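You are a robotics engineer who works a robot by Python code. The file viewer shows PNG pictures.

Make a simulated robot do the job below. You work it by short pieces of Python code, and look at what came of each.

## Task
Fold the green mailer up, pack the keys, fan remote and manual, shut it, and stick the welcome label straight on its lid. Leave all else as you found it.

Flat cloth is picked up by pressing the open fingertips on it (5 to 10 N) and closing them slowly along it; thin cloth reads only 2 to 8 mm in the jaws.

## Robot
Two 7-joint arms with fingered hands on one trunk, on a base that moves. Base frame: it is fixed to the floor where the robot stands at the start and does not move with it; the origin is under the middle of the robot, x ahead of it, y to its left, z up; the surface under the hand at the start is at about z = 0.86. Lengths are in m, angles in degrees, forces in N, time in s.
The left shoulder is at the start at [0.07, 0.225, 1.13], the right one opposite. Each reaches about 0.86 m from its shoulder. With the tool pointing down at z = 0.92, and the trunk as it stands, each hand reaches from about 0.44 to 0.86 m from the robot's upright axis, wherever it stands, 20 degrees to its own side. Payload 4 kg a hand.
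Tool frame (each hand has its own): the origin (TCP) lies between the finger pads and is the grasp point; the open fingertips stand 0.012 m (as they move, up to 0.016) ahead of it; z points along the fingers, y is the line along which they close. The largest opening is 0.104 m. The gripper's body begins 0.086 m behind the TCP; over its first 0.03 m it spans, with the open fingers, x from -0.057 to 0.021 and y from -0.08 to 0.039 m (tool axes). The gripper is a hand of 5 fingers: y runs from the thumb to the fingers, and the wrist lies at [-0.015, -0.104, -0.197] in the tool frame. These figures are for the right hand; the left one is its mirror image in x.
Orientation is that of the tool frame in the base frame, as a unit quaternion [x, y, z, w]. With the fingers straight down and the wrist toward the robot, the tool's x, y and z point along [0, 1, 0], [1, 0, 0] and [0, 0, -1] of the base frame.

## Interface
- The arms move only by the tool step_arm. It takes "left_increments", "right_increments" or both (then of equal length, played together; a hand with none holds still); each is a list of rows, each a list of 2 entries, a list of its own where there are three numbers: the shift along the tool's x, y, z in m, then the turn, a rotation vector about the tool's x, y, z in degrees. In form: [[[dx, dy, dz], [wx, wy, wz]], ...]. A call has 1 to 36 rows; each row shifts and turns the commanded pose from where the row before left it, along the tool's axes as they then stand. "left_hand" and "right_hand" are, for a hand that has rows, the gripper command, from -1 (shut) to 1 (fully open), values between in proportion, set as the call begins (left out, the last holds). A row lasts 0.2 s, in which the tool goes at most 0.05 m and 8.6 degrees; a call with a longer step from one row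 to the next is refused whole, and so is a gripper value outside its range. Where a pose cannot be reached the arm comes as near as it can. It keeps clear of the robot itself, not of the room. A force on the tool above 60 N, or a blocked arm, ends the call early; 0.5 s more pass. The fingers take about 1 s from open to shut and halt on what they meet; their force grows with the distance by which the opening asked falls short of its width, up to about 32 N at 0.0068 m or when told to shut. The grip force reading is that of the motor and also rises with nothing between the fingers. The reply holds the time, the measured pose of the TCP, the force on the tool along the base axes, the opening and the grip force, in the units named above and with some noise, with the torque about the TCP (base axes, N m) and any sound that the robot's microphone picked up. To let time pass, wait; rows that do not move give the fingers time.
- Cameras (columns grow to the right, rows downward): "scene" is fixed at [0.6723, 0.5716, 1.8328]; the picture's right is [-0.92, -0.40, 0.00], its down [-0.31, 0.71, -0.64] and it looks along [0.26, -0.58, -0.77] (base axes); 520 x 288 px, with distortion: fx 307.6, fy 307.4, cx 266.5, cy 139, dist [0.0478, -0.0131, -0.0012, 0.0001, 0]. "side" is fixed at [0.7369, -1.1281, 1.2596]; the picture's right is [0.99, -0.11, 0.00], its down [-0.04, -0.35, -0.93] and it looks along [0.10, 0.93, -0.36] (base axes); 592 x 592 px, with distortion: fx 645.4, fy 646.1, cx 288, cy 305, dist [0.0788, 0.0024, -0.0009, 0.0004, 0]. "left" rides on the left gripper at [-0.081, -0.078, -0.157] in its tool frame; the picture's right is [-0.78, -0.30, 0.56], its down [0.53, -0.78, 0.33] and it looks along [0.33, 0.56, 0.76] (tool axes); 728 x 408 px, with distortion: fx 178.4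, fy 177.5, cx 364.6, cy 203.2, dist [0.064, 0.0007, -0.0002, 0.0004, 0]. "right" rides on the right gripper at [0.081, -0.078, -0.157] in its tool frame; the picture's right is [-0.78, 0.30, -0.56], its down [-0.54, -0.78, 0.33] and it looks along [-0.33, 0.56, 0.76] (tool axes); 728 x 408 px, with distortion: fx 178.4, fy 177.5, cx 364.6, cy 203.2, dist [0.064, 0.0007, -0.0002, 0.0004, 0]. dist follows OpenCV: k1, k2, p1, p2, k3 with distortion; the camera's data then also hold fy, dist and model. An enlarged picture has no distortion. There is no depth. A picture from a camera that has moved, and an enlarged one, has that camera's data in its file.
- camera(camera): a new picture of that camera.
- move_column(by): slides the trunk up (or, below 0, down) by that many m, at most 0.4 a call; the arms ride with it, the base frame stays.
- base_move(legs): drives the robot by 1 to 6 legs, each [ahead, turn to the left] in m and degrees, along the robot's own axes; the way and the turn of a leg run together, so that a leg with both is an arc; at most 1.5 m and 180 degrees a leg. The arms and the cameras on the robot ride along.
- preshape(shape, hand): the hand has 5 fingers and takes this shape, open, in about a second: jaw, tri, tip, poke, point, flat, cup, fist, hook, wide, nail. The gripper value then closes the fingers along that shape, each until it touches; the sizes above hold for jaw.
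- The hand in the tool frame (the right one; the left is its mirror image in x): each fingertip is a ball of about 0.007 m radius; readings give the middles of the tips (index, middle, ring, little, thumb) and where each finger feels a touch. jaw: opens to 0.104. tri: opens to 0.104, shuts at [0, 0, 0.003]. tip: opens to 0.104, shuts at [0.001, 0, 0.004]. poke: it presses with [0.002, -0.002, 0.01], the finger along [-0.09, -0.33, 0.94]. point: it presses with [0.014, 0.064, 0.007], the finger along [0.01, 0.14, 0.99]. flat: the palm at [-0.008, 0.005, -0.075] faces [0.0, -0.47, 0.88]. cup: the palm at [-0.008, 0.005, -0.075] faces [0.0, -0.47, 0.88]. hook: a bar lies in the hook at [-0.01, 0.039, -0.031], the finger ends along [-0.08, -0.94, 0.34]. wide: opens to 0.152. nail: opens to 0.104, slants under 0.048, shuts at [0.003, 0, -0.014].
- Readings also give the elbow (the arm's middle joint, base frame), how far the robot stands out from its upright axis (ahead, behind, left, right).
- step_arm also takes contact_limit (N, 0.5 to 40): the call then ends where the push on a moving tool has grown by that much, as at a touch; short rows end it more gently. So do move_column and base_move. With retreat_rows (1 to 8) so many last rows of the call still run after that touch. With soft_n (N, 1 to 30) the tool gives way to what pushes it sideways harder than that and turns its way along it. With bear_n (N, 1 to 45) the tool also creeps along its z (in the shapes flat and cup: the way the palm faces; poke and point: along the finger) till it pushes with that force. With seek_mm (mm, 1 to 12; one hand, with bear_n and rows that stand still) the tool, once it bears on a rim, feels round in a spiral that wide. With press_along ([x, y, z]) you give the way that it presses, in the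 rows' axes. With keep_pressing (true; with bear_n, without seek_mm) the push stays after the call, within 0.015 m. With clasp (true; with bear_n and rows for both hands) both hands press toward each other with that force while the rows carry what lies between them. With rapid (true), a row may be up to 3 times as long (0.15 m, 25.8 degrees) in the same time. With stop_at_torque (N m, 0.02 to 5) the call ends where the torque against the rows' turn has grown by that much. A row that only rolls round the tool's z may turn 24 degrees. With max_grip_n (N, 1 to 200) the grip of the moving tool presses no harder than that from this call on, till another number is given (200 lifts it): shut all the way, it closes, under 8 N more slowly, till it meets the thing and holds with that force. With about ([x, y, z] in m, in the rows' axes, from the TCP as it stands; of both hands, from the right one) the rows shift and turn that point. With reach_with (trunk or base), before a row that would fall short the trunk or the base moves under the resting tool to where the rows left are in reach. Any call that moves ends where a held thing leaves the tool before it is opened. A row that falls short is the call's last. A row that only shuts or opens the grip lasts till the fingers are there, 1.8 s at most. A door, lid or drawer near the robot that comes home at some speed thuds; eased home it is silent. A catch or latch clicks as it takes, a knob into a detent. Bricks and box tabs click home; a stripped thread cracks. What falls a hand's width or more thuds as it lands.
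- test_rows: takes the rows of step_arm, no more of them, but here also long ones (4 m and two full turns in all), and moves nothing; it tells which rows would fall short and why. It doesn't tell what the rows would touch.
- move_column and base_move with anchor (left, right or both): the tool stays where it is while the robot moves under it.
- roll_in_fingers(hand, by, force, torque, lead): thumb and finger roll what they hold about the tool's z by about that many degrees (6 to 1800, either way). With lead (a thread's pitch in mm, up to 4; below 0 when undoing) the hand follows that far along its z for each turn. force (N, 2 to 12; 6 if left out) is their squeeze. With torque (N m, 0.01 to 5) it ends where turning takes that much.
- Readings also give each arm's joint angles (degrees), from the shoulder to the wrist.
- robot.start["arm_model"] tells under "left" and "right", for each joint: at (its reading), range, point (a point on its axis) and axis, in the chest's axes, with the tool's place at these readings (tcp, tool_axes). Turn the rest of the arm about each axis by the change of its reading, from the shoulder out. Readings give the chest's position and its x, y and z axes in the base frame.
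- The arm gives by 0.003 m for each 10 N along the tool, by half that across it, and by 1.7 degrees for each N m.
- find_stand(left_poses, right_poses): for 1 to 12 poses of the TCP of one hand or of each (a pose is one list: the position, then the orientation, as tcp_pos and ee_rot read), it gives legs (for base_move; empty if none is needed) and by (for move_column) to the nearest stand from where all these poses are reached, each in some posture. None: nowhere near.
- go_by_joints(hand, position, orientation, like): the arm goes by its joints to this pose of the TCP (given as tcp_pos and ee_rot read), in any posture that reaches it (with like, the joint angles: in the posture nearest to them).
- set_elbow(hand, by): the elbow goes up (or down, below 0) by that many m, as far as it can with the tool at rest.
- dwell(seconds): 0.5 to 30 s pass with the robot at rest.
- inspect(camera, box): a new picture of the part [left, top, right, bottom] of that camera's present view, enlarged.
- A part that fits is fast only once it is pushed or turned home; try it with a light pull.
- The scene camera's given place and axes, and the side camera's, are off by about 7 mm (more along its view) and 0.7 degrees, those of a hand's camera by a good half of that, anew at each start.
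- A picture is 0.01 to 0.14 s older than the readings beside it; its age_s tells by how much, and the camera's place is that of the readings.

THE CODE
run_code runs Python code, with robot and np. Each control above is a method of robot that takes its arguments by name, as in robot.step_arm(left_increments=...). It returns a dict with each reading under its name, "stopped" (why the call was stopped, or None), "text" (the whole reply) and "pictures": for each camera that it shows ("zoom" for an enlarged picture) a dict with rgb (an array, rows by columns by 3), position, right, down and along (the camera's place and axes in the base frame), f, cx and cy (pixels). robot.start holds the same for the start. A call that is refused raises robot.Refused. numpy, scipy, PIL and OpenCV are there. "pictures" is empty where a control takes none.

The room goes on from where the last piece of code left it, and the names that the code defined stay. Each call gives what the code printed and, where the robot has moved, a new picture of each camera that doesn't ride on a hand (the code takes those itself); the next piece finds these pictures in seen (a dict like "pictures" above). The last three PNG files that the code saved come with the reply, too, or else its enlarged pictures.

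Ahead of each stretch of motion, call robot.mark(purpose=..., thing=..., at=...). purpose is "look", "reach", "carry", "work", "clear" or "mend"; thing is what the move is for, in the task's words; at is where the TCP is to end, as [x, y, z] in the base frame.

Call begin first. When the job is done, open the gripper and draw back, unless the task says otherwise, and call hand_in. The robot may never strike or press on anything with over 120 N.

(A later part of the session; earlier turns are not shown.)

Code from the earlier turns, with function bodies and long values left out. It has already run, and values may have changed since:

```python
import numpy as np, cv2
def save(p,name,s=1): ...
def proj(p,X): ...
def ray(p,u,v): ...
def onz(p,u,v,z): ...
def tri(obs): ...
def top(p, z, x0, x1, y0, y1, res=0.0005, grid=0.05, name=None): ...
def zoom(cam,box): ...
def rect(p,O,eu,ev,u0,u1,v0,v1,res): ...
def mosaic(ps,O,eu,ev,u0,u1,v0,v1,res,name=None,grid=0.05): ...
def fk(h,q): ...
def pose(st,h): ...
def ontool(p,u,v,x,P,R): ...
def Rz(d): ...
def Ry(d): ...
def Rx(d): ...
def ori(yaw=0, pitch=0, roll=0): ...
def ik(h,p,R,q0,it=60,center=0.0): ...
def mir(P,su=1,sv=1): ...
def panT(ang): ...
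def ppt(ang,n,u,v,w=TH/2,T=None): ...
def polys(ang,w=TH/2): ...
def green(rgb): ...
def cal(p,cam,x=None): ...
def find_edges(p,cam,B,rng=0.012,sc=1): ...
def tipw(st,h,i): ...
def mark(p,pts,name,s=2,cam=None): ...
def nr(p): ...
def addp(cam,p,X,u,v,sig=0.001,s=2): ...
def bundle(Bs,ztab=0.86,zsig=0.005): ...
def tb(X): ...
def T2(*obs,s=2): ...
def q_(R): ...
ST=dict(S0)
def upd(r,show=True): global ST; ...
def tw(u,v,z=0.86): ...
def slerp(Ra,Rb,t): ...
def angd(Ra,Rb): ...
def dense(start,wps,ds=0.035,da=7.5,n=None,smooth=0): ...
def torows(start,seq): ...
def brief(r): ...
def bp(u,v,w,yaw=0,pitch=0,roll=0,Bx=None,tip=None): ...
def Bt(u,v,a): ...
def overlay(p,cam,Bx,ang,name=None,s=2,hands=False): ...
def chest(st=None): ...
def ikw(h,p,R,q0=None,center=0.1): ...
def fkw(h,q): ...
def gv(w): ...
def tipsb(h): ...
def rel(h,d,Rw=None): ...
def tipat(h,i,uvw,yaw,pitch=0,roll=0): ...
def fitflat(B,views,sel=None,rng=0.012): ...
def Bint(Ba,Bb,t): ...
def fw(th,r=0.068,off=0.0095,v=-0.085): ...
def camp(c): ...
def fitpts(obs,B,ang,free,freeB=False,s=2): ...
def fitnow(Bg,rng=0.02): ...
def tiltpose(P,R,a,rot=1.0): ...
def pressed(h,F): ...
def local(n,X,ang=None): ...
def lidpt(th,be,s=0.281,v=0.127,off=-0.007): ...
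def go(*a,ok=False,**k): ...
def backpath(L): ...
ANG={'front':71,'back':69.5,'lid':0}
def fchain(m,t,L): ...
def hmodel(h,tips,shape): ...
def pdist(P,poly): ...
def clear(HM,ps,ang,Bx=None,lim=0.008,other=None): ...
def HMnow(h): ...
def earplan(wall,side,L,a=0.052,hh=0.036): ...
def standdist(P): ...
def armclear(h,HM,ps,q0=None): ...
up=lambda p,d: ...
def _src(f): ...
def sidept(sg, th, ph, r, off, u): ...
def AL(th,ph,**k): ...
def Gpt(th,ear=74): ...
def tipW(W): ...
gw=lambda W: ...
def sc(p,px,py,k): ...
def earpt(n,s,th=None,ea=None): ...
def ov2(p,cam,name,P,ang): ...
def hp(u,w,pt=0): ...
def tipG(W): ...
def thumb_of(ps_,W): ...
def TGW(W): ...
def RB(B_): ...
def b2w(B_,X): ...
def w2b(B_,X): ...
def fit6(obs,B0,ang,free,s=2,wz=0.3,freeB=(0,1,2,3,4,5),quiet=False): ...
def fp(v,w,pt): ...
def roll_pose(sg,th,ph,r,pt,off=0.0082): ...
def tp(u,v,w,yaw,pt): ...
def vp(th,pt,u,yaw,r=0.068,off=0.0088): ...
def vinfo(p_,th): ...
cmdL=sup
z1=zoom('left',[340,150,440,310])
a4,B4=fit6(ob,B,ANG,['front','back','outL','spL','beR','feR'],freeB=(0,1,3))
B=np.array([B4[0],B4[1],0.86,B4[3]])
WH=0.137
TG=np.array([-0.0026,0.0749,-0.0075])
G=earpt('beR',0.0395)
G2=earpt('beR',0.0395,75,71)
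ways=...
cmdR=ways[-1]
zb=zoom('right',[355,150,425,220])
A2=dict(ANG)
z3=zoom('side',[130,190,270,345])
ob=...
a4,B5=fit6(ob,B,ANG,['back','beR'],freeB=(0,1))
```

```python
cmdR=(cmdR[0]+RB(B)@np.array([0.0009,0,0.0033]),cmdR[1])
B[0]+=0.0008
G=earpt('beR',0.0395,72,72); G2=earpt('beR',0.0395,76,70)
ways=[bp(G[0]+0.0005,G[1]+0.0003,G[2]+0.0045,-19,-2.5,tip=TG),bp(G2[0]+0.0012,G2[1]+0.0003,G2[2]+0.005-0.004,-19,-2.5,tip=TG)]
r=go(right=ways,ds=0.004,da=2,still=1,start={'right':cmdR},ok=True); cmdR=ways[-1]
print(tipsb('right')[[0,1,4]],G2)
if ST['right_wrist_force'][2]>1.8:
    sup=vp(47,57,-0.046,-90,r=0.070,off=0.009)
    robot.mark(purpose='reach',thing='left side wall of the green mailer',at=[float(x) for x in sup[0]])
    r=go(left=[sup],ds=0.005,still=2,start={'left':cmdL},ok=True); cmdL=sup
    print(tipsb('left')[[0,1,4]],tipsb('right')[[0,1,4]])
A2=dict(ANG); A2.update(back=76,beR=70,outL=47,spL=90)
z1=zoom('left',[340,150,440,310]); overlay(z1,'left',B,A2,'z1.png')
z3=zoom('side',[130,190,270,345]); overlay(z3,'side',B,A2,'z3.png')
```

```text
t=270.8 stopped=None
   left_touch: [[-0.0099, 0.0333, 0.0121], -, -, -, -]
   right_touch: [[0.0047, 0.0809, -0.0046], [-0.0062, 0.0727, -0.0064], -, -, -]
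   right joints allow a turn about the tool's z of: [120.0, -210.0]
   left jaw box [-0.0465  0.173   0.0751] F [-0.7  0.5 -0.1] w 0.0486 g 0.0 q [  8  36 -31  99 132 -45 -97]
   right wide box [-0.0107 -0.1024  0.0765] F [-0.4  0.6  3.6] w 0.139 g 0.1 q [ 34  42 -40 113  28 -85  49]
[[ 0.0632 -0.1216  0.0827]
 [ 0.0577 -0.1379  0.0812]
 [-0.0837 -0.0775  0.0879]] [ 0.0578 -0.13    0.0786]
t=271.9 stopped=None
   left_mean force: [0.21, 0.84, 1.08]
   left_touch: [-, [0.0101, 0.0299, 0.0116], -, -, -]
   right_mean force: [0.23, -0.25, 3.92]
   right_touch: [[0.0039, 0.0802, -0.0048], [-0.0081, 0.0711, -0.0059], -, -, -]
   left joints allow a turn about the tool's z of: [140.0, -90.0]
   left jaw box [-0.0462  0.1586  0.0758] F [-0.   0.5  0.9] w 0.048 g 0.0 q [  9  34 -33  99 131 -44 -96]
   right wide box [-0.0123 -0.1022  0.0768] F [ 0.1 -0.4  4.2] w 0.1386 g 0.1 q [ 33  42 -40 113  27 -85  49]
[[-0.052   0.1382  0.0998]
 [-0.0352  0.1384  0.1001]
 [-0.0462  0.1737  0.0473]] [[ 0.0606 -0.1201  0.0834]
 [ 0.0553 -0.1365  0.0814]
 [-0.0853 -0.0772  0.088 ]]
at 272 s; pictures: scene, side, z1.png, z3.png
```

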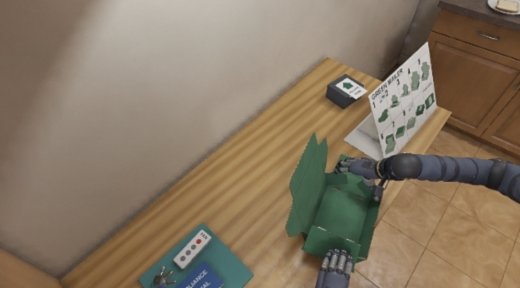

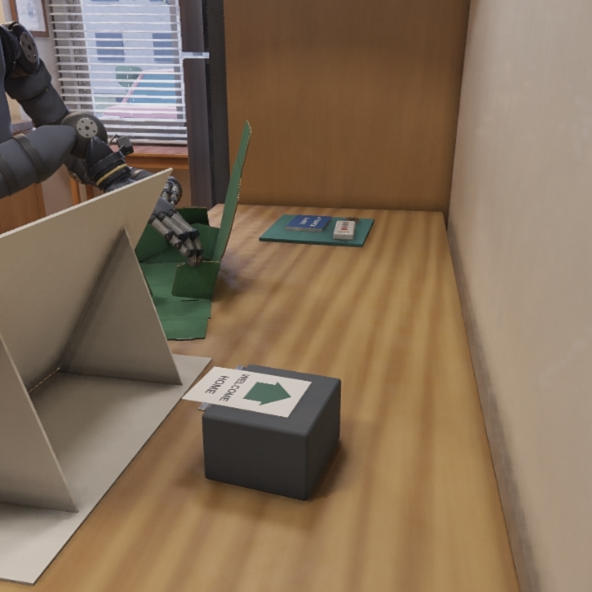

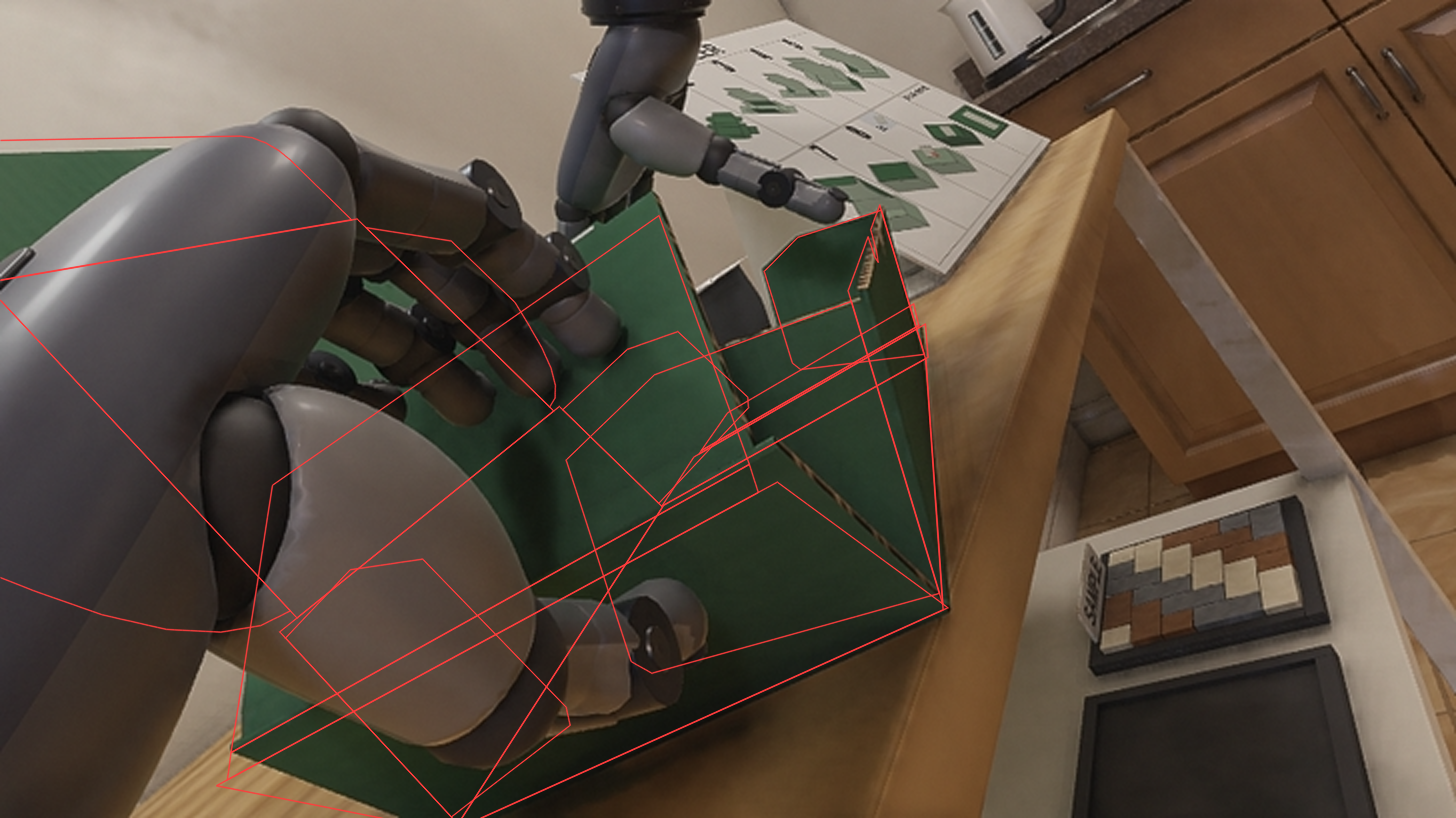

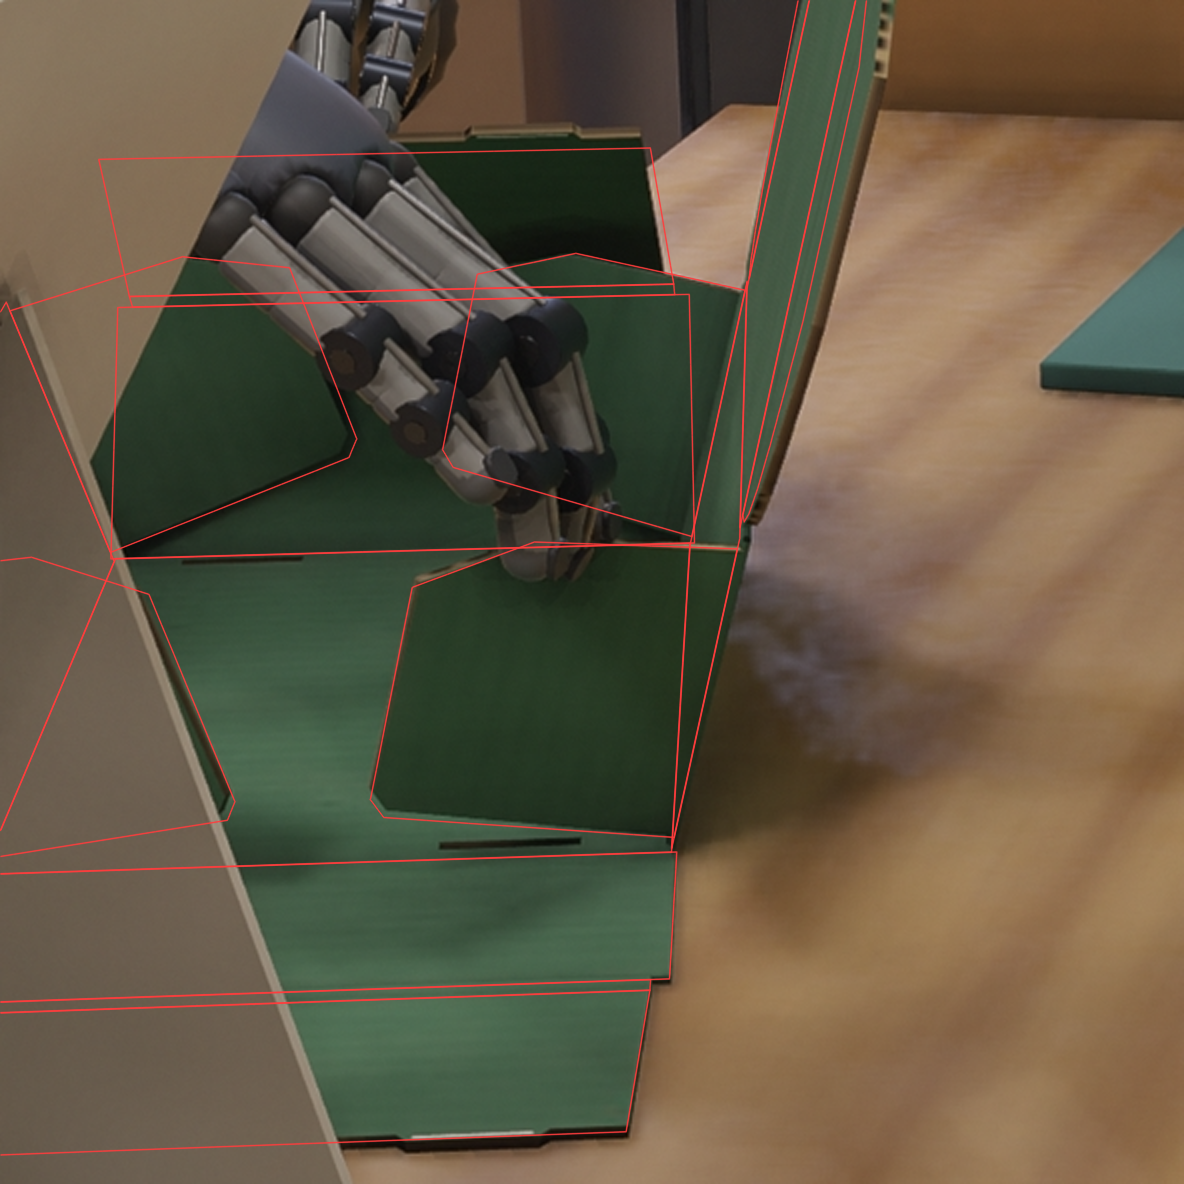

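```python
pr=camp('right'); pl=camp('left'); ps=zoom('side',[130,190,400,400])
save(pr,'a.png',2); save(pl,'b.png',2); save(ps,'c.png',1)
```

```text
at 272 s; pictures: a.png, b.png, c.png
```

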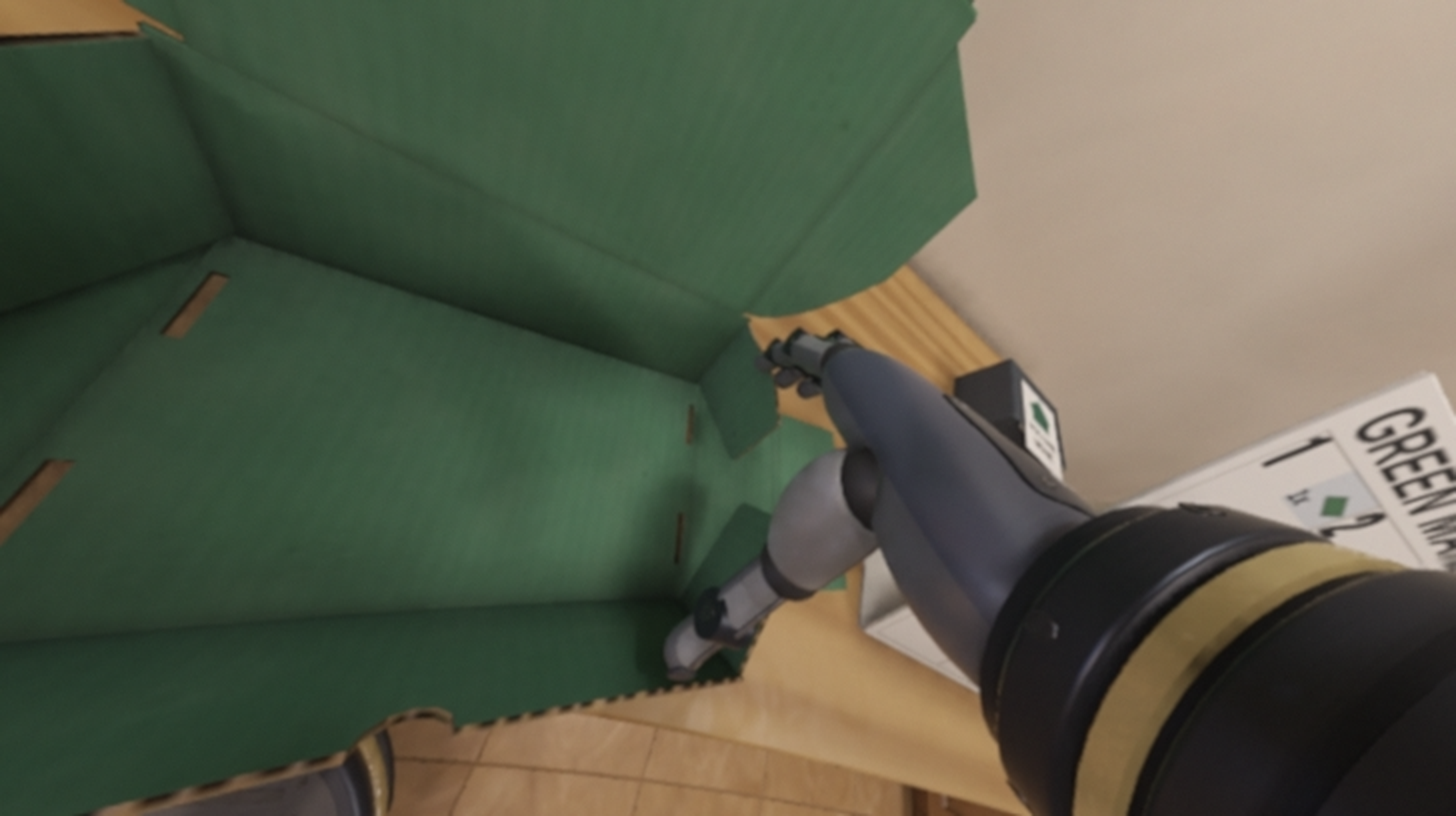

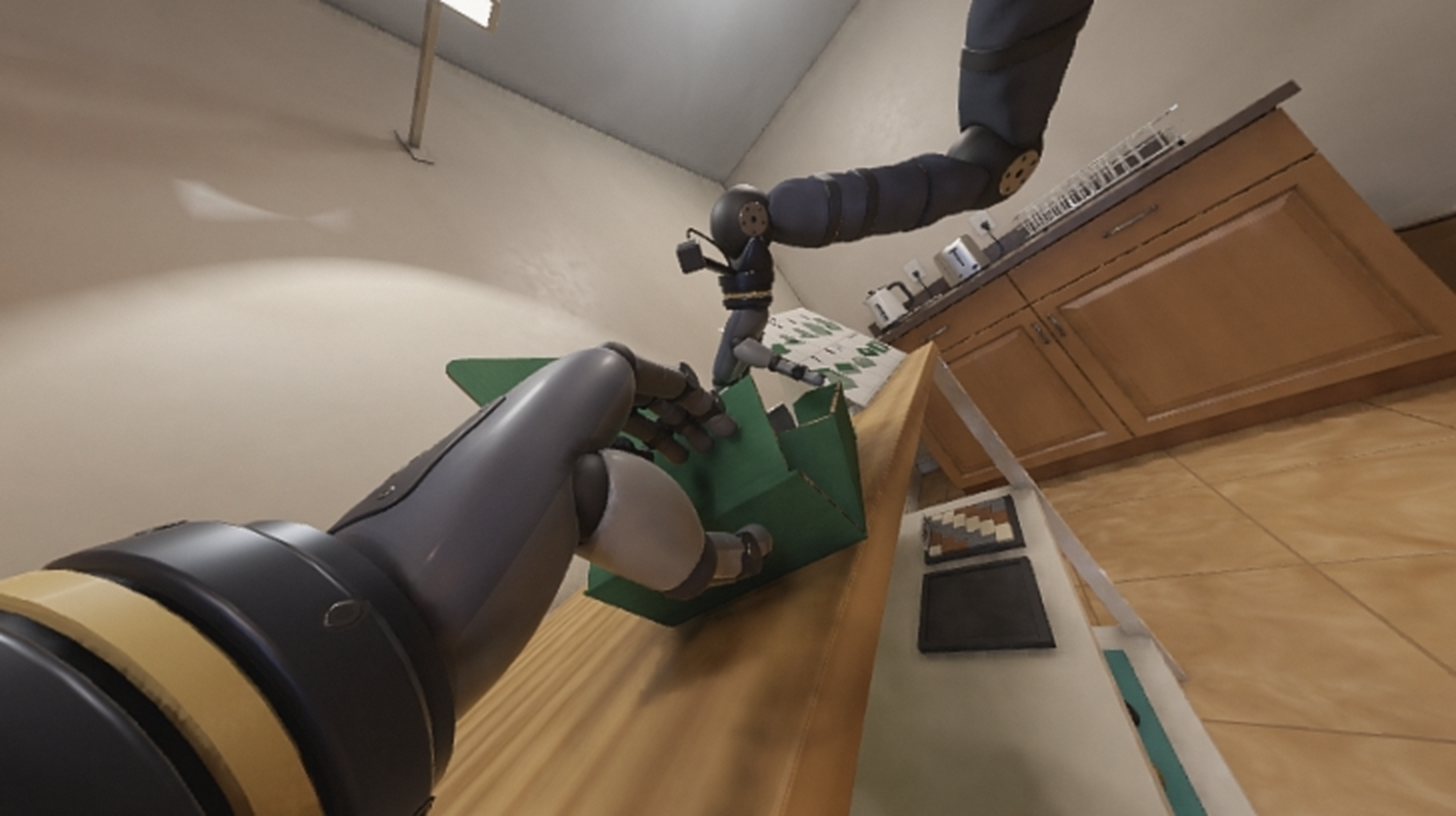

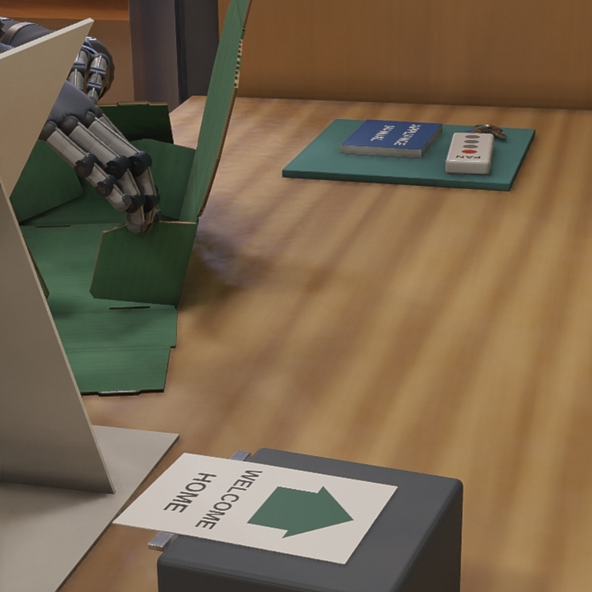

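```python
r=robot.dwell(seconds=0.5) if False else None
for h in ('left','right'):
    print(h,tipsb(h).round(4), ST[h+'_wrist_force'], ST[h+'_gripper_width'])
print('cmdR groove',w2b(B,cmdR[0]+cmdR[1]@TG))
P,R=pose(ST,'right'); print('meas groove',w2b(B,P+R@TG))
print(earpt('beR',0.0395,75,70), earpt('beR',0.0395,90.5,66))
print(ST['right_fingertips'])
print([k for k in ST])
```

```text
left [[-0.052   0.1382  0.0998]
 [-0.0352  0.1384  0.1001]
 [-0.0187  0.1414  0.1017]
 [-0.0039  0.151   0.1116]
 [-0.0462  0.1737  0.0473]] [0.0, 0.5, 0.9] 0.048
right [[ 0.0606 -0.1201  0.0834]
 [ 0.0553 -0.1365  0.0814]
 [ 0.0512 -0.153   0.0862]
 [ 0.0427 -0.1665  0.106 ]
 [-0.0853 -0.0772  0.088 ]] [0.1, -0.4, 4.2] 0.1386
cmdR groove [ 0.059  -0.1297  0.0796]
meas groove [ 0.058  -0.1287  0.0823]
[ 0.0591 -0.13    0.0789] [ 0.0401 -0.1326  0.0714]
[[0.0064, 0.0746, -0.0085], [-0.0109, 0.0749, -0.0066], [-0.0278, 0.0762, -0.0114], [-0.0433, 0.0719, -0.0311], [0.0003, -0.0774, -0.0092]]
['stopped', 'text', 'time_s', 'left_tcp_pos', 'left_ee_rot', 'left_wrist_force', 'left_moment', 'left_gripper_width', 'left_grasp_force', 'left_shape', 'left_fingertips', 'left_joint angles', 'left_elbow', 'right_tcp_pos', 'right_ee_rot', 'right_wrist_force', 'right_moment', 'right_gripper_width', 'right_grasp_force', 'right_shape', 'right_fingertips', 'right_joint angles', 'right_elbow', 'trunk travel left (down, up)', 'robot x, y, heading', 'stands out', 'chest position', 'chest axes', 'pictures', 'arm_model', "left joints allow a turn about the tool's z of", 'left_touch', 'stopped in row 5 (left hand)', 'left_mean force', 'right_mean force', 'left_still pressing with', 'stopped in row 3 (left hand)', "right joints allow a turn about the tool's z of", 'stopped in row 5 (right hand)', 'right_touch',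 'left hand out of reach, approached as far as the arm can', 'right_still pressing with', 'stopped in row 3 (right hand)', 'stopped in row 9 (left hand)']
at 272 s; pictures: none, as the robot has not moved
```

```python
def gp(th,ear,yaw,pt,dz,s=0.0395,du=0):
    X=earpt('beR',s,th,ear)+np.array([du,0,0.005+dz]); return bp(*X,yaw,pt,tip=TG)
TTw=np.array([0.0003,-0.0774,-0.0092])
pathR=[gp(79,69,-18,-2.5,-0.0055),gp(83,68,-16,-2.5,-0.0065),gp(87,67,-14,-2.5,-0.007),gp(90,66,-12.5,-2.5,-0.0075),gp(92,66,-12,-2.5,-0.0075)]
for p_ in pathR: print(w2b(B,p_[0]+p_[1]@TG),w2b(B,p_[0]+p_[1]@TTw))
pathL=[vp(49,56,-0.046,-90,r=0.070,off=0.009),vp(52,55,-0.046,-90,r=0.070,off=0.009)]
print([vinfo(p_,t) for p_,t in zip(pathL,(53,54))], vinfo(cmdL,53))
robot.mark(purpose='work',thing='mailer back wall',at=pathR[-1][0].tolist())
r=go(left=pathL,right=pathR,ds=0.003,da=1.5,still=2,start={'left':cmdL,'right':cmdR})
cmdL=pathL[-1]; cmdR=pathR[-1]
for h in ('left','right'): print(h,tipsb(h).round(4))
pr=camp('right'); pl=camp('left'); ps=zoom('side',[130,190,270,345])
save(pr,'a.png',2); save(pl,'b.png',2); save(ps,'c.png',1)
```

```text
[ 0.054  -0.1307  0.0769] [-0.0897 -0.0809  0.0853]
[ 0.049  -0.1313  0.0741] [-0.0964 -0.0866  0.0825]
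[ 0.0442 -0.1319  0.0715] [-0.1027 -0.0923  0.0798]
[ 0.0407 -0.1326  0.0692] [-0.1071 -0.0968  0.0775]
[ 0.0383 -0.1326  0.0679] [-0.1099 -0.0981  0.0762]
[(array([-0.0437,  0.1354,  0.1004]), 85, 0.048), (array([-0.0437,  0.132 ,  0.1025]), 85, 0.05)] (array([-0.0437,  0.138 ,  0.0992]), 84, 0.046)
t=275.7 stopped=None
   left_mean force: [-0.15, 0.42, 0.31]
   left_touch: [-, [0.0128, 0.03, 0.0124], -, -, -]
   right_mean force: [-2.69, -0.76, 8.23]
   right_touch: [[0.0046, 0.0818, -0.0028], -, -, -, -]
   left joints allow a turn about the tool's z of: [150.0, -80.0]
   right joints allow a turn about the tool's z of: [50.0, -210.0]
   left jaw box [-0.0457  0.1537  0.0794] F [-0.6  1.4  1.6] w 0.0483 g 0.1 q [ 12  35 -35 100 129 -42 -93]
   right wide box [-0.0337 -0.1142  0.0694] F [-2.7 -1.1  8.7] w 0.138 g 0.1 q [ 29  48 -39 117  32 -77  44]
left [[-0.0515  0.1325  0.1028]
 [-0.0347  0.1327  0.1031]
 [-0.0183  0.1356  0.1047]
 [-0.0035  0.1448  0.1149]
 [-0.0457  0.1698  0.0514]]
right [[ 0.0407 -0.1231  0.0774]
 [ 0.0375 -0.1401  0.0754]
 [ 0.0354 -0.1569  0.0801]
 [ 0.0281 -0.1713  0.0998]
 [-0.1093 -0.0982  0.0792]]
at 276 s; pictures: scene, side, a.png, b.png, c.png
```

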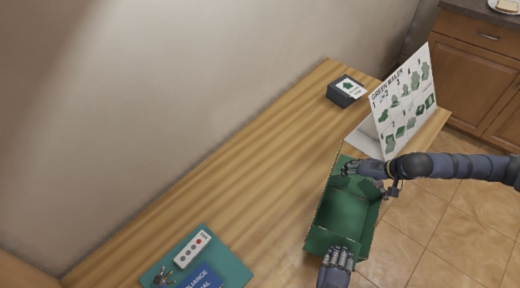

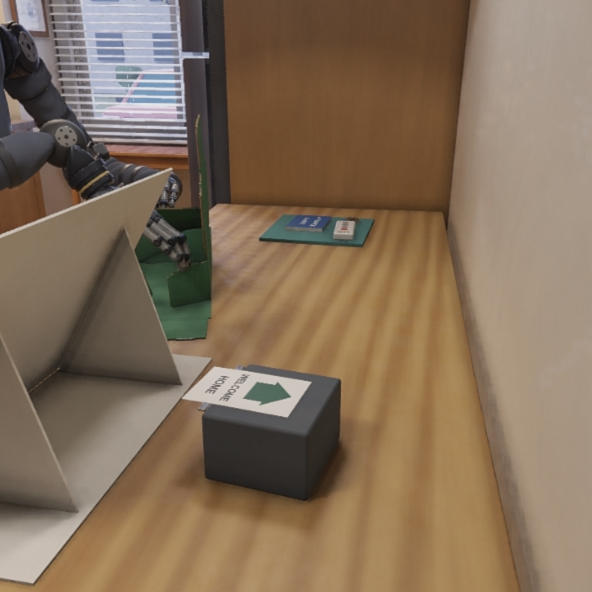

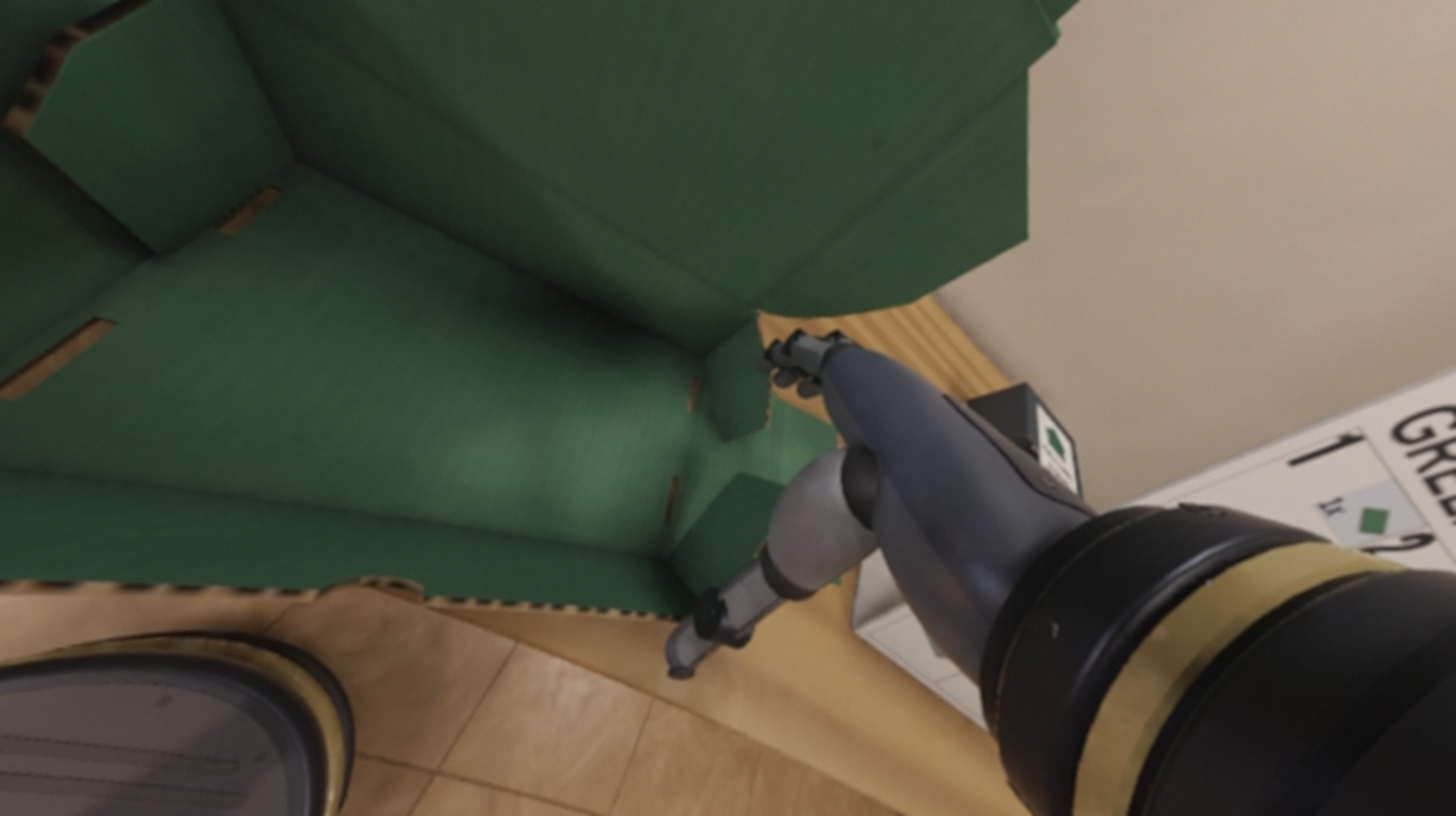

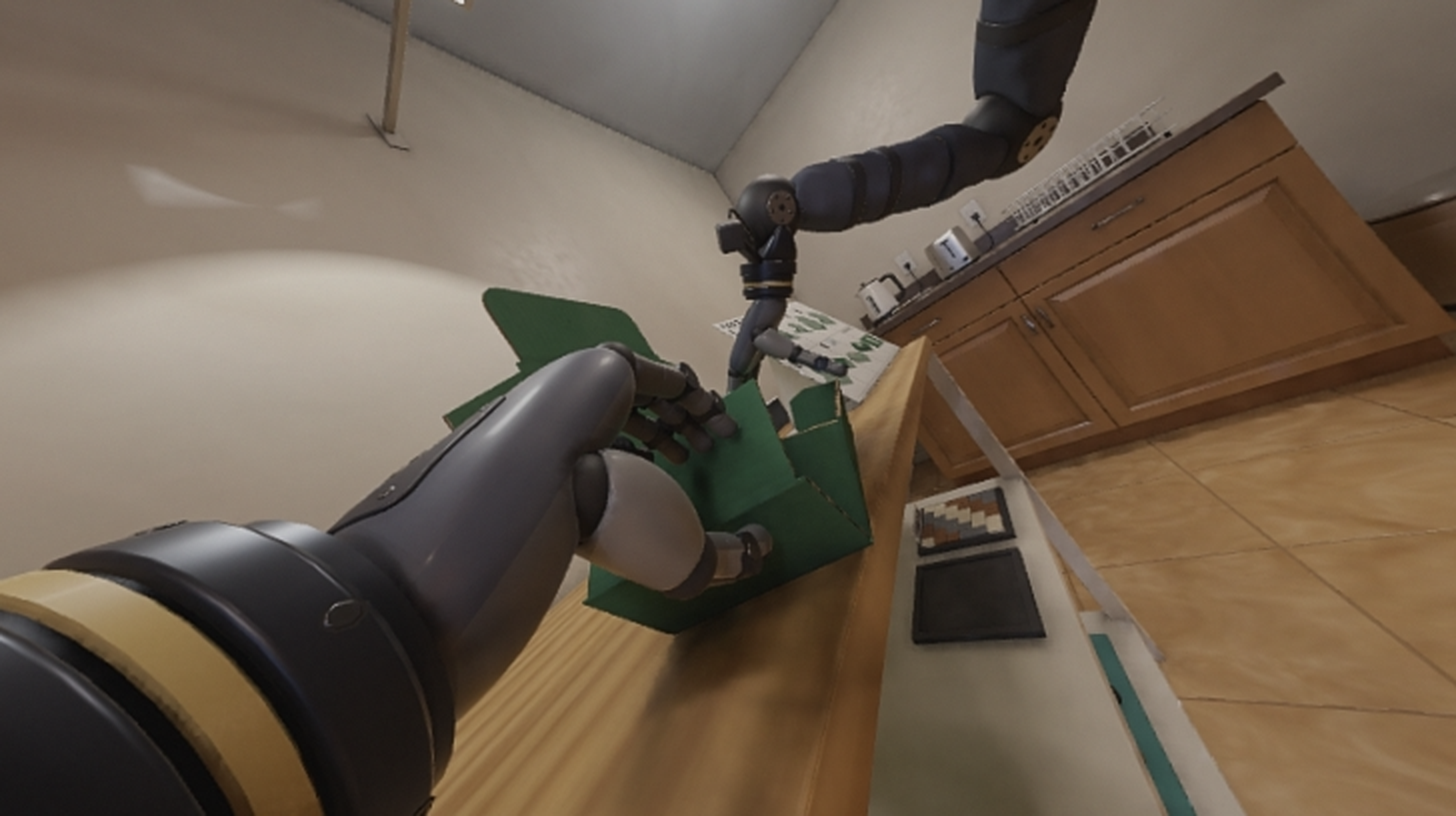

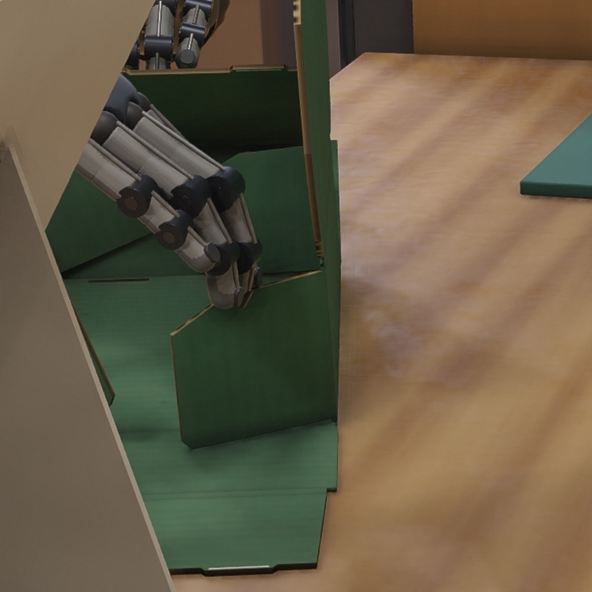

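```python
ANG.update(back=92,front=72,beR=64,feR=65,outL=56,spL=85,inL=0,beL=80,feL=76)
overlay(pr,'right',B,ANG,'a.png'); overlay(pl,'left',B,ANG,'b.png'); overlay(ps,'side',B,ANG,'c.png',s=1)
HMr=HMnow('right'); HMl=HMnow('left')
print(clear(HMr,pose(ST,'right'),ANG,lim=0.012))
```

```text
middle3-beR:-1 thumb3-front:2 index3-beR:3
at 276 s; pictures: a.png, b.png, c.png
```

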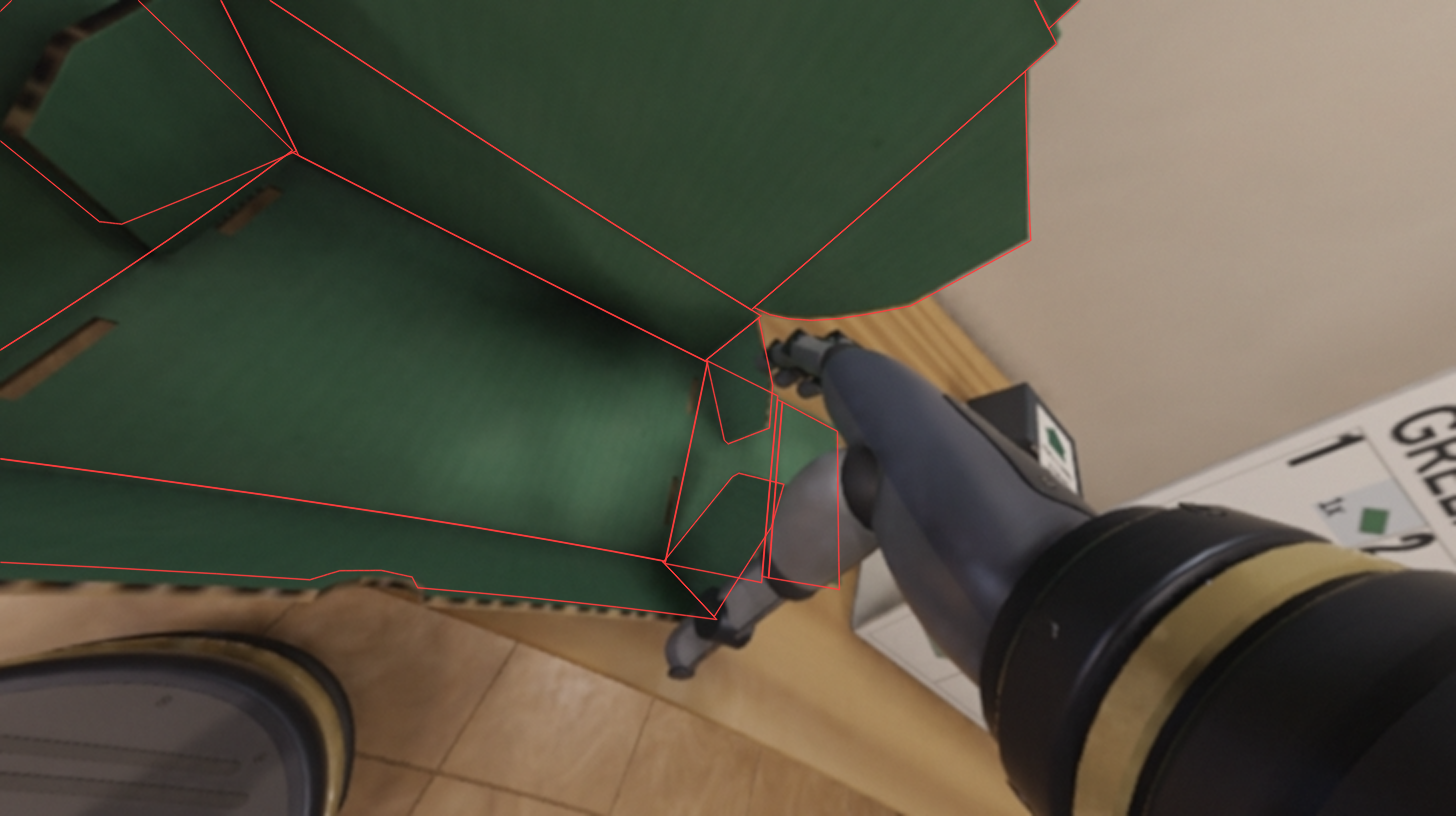

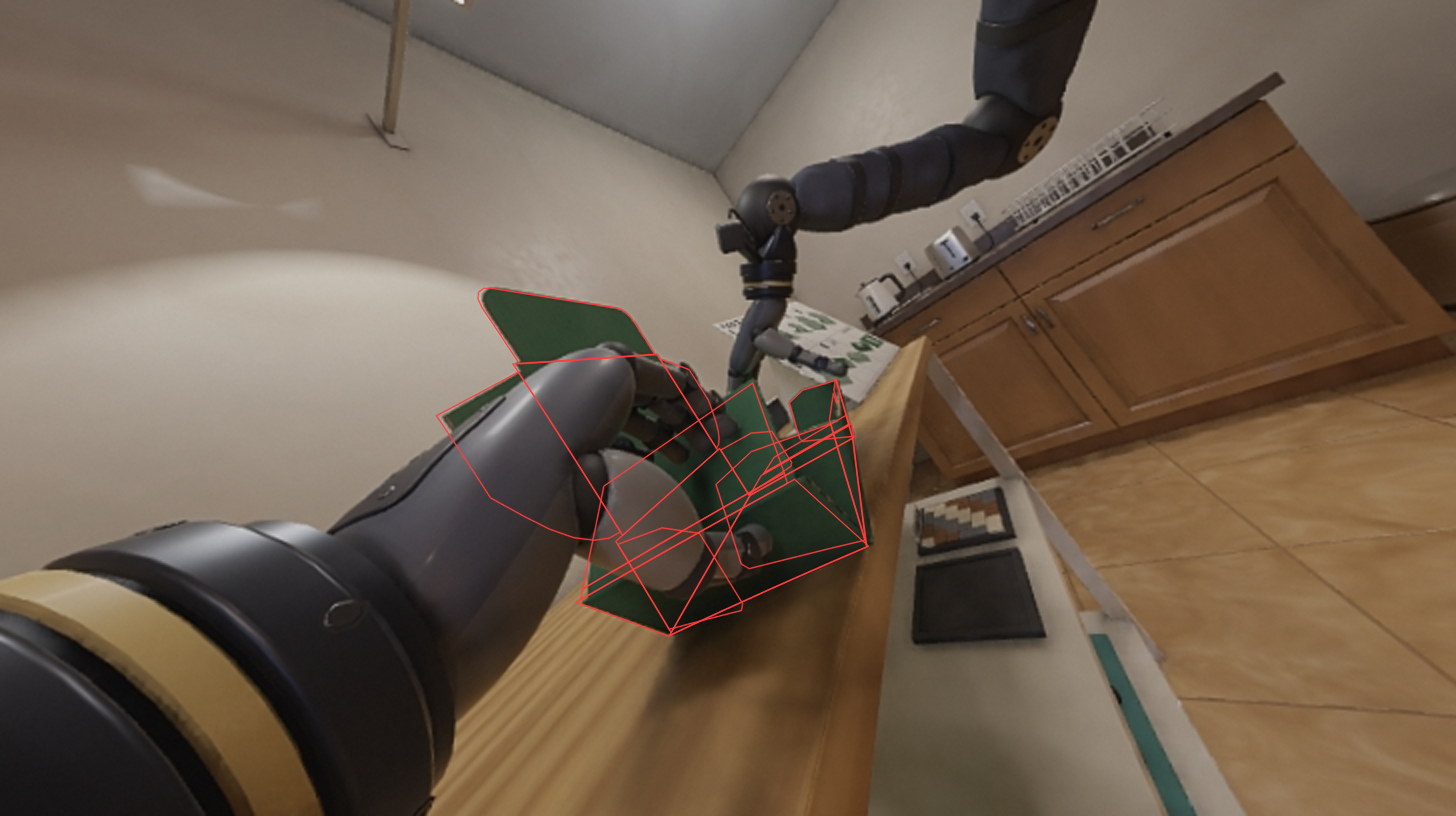

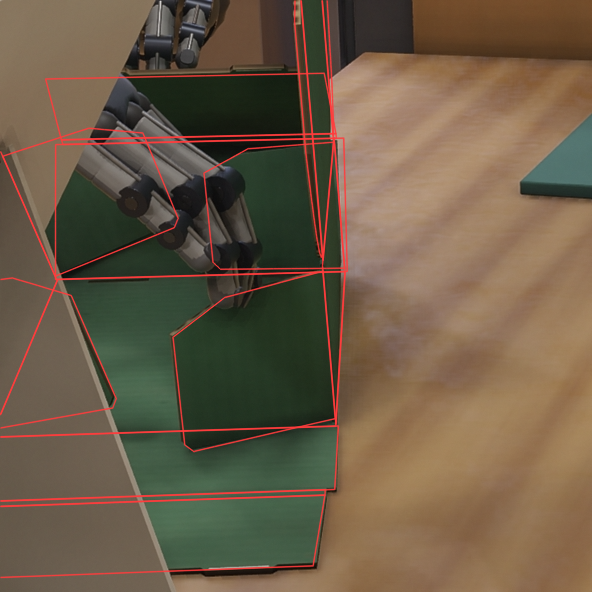

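```python
obs=[('right',pr,(297,160),'floor',0.0753,0.1165,0.003),
('right',pr,(706,358),'floor',0.0753,-0.1165,0.003),
('right',pr,(666,557),'floor',-0.0753,-0.1165,0.003),
('right',pr,(1029,239),'duR',0.2725,-0.1743,0.003),
('right',pr,(420,596),'front',-0.152,-0.011,0.0015),
('right',pr,(312,594),'front',-0.152,0.011,0.0015),
('left',pl,(872,544),'floor',-0.078,0.119,0.0),
('left',pl,(674,633),'floor',0.078,0.119,0.0),
('left',pl,(838,381),'front',-0.152,-0.1165,0.0015),
('left',pl,(806,476),'outL',-0.078,0.1955,0.0),
('left',pl,(752,381),'inL',-0.0712,0.275,0.0),
('left',pl,(445,418),'duL',0.2725,0.1743,0.0015),
]
a_,B6=fit6(obs,B,ANG,['front','back','outL','spL'],freeB=(0,1,3))
```

```text
{'front': 70.4, 'back': 91.6, 'outL': 54.6, 'spL': 85.9} [ 0.6431  0.0546  0.86   -0.3558  0.      0.    ] res mm [1.  1.8 0.6 0.3 1.4 1.  0.5 2.1 5.5 2.6 1.4 3.9 0. ]
at 276 s; pictures: none, as the robot has not moved
```

```python
Bold=B.copy(); B=np.array(B6[:4]); ANG.update(a_)
z=zoom('right',[270,255,400,350])
print(z['rgb'].shape)
save(z,'a.png',1)
im=overlay(z,'right',B,ANG,'b.png',s=1)
print(tipsb('right'))
print(ppt(ANG,'front',-0.152,-0.098,0.0), ppt(ANG,'front',-0.152,-0.098,0.003))
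print(w2b(B,z['position']))
```

```text
(409, 728, 3)
[[ 0.0398 -0.1218  0.0774]
 [ 0.0364 -0.1388  0.0754]
 [ 0.034  -0.1556  0.0801]
 [ 0.0266 -0.1699  0.0998]
 [-0.1099 -0.095   0.0792]]
[-0.1035 -0.098   0.0718] [-0.1007 -0.098   0.0728]
[-0.0924 -0.0177  0.2243]
at 276 s; pictures: a.png, b.png
```

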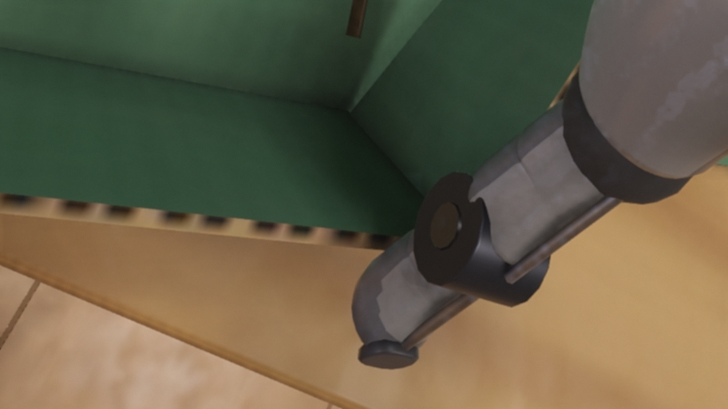

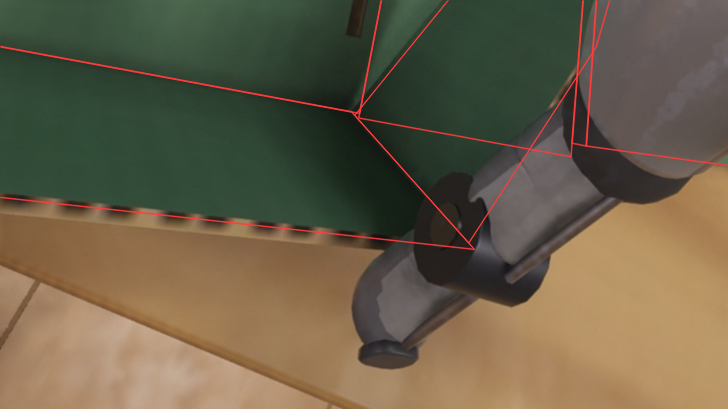

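```python
GW=cmdR[0]+cmdR[1]@TG   # commanded groove, world
def cam(yaw,pt,d=(0,0,0)):
    R=Rz(Bold[3])@ori(yaw,pt); return GW+Rz(B[3])@np.array(d,float)-R@TG,R
pathR=[cam(-12,-0.5),cam(-12.5,1.5),cam(-15,3.5,(0.0005,0,0))]
for p_ in pathR: print(w2b(B,p_[0]+p_[1]@TG),w2b(B,p_[0]+p_[1]@TTw))
robot.mark(purpose='work',thing='mailer front wall',at=pathR[-1][0].tolist())
r=go(right=pathR,ds=0.003,da=1.2,still=2,start={'right':cmdR})
cmdR=pathR[-1]
for h in ('right',): print(h,tipsb(h).round(4))
pr=camp('right'); pl=camp('left'); ps=zoom('side',[130,190,270,345])
save(pr,'a.png',2); save(pl,'b.png',2); save(ps,'c.png',1)
```

```text
[ 0.0373 -0.1312  0.0679] [-0.1106 -0.0948  0.0709]
[ 0.0373 -0.1312  0.0679] [-0.1103 -0.0935  0.0656]
[ 0.0378 -0.1312  0.0679] [-0.1079 -0.0872  0.0603]
t=278.0 stopped=None
   left_mean force: [-0.37, 0.56, 0.17]
   left_touch: [-, [0.0131, 0.03, 0.0119], -, -, -]
   right_mean force: [-3.32, -0.59, 9.83]
   right_touch: [[0.0045, 0.0828, -0.0028], [-0.0083, 0.0707, -0.0034], -, -, [-0.0006, -0.0602, -0.0192]]
   right joints allow a turn about the tool's z of: [80.0, -220.0]
   left jaw box [-0.0431  0.1563  0.0801] F [-0.1  1.2  0.5] w 0.048 g 0.1 q [ 11  35 -35 100 129 -42 -93]
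   right wide box [-0.0344 -0.1079  0.0603] F [-3.3 -0.3  9.1] w 0.1327 g 0.6 q [ 25  48 -39 119  22 -74  50]
right [[ 0.0383 -0.1221  0.0751]
 [ 0.0345 -0.1381  0.0727]
 [ 0.0241 -0.152   0.0719]
 [ 0.0155 -0.1657  0.0907]
 [-0.1067 -0.089   0.0605]]
at 278 s; pictures: scene, side, a.png, b.png, c.png
```

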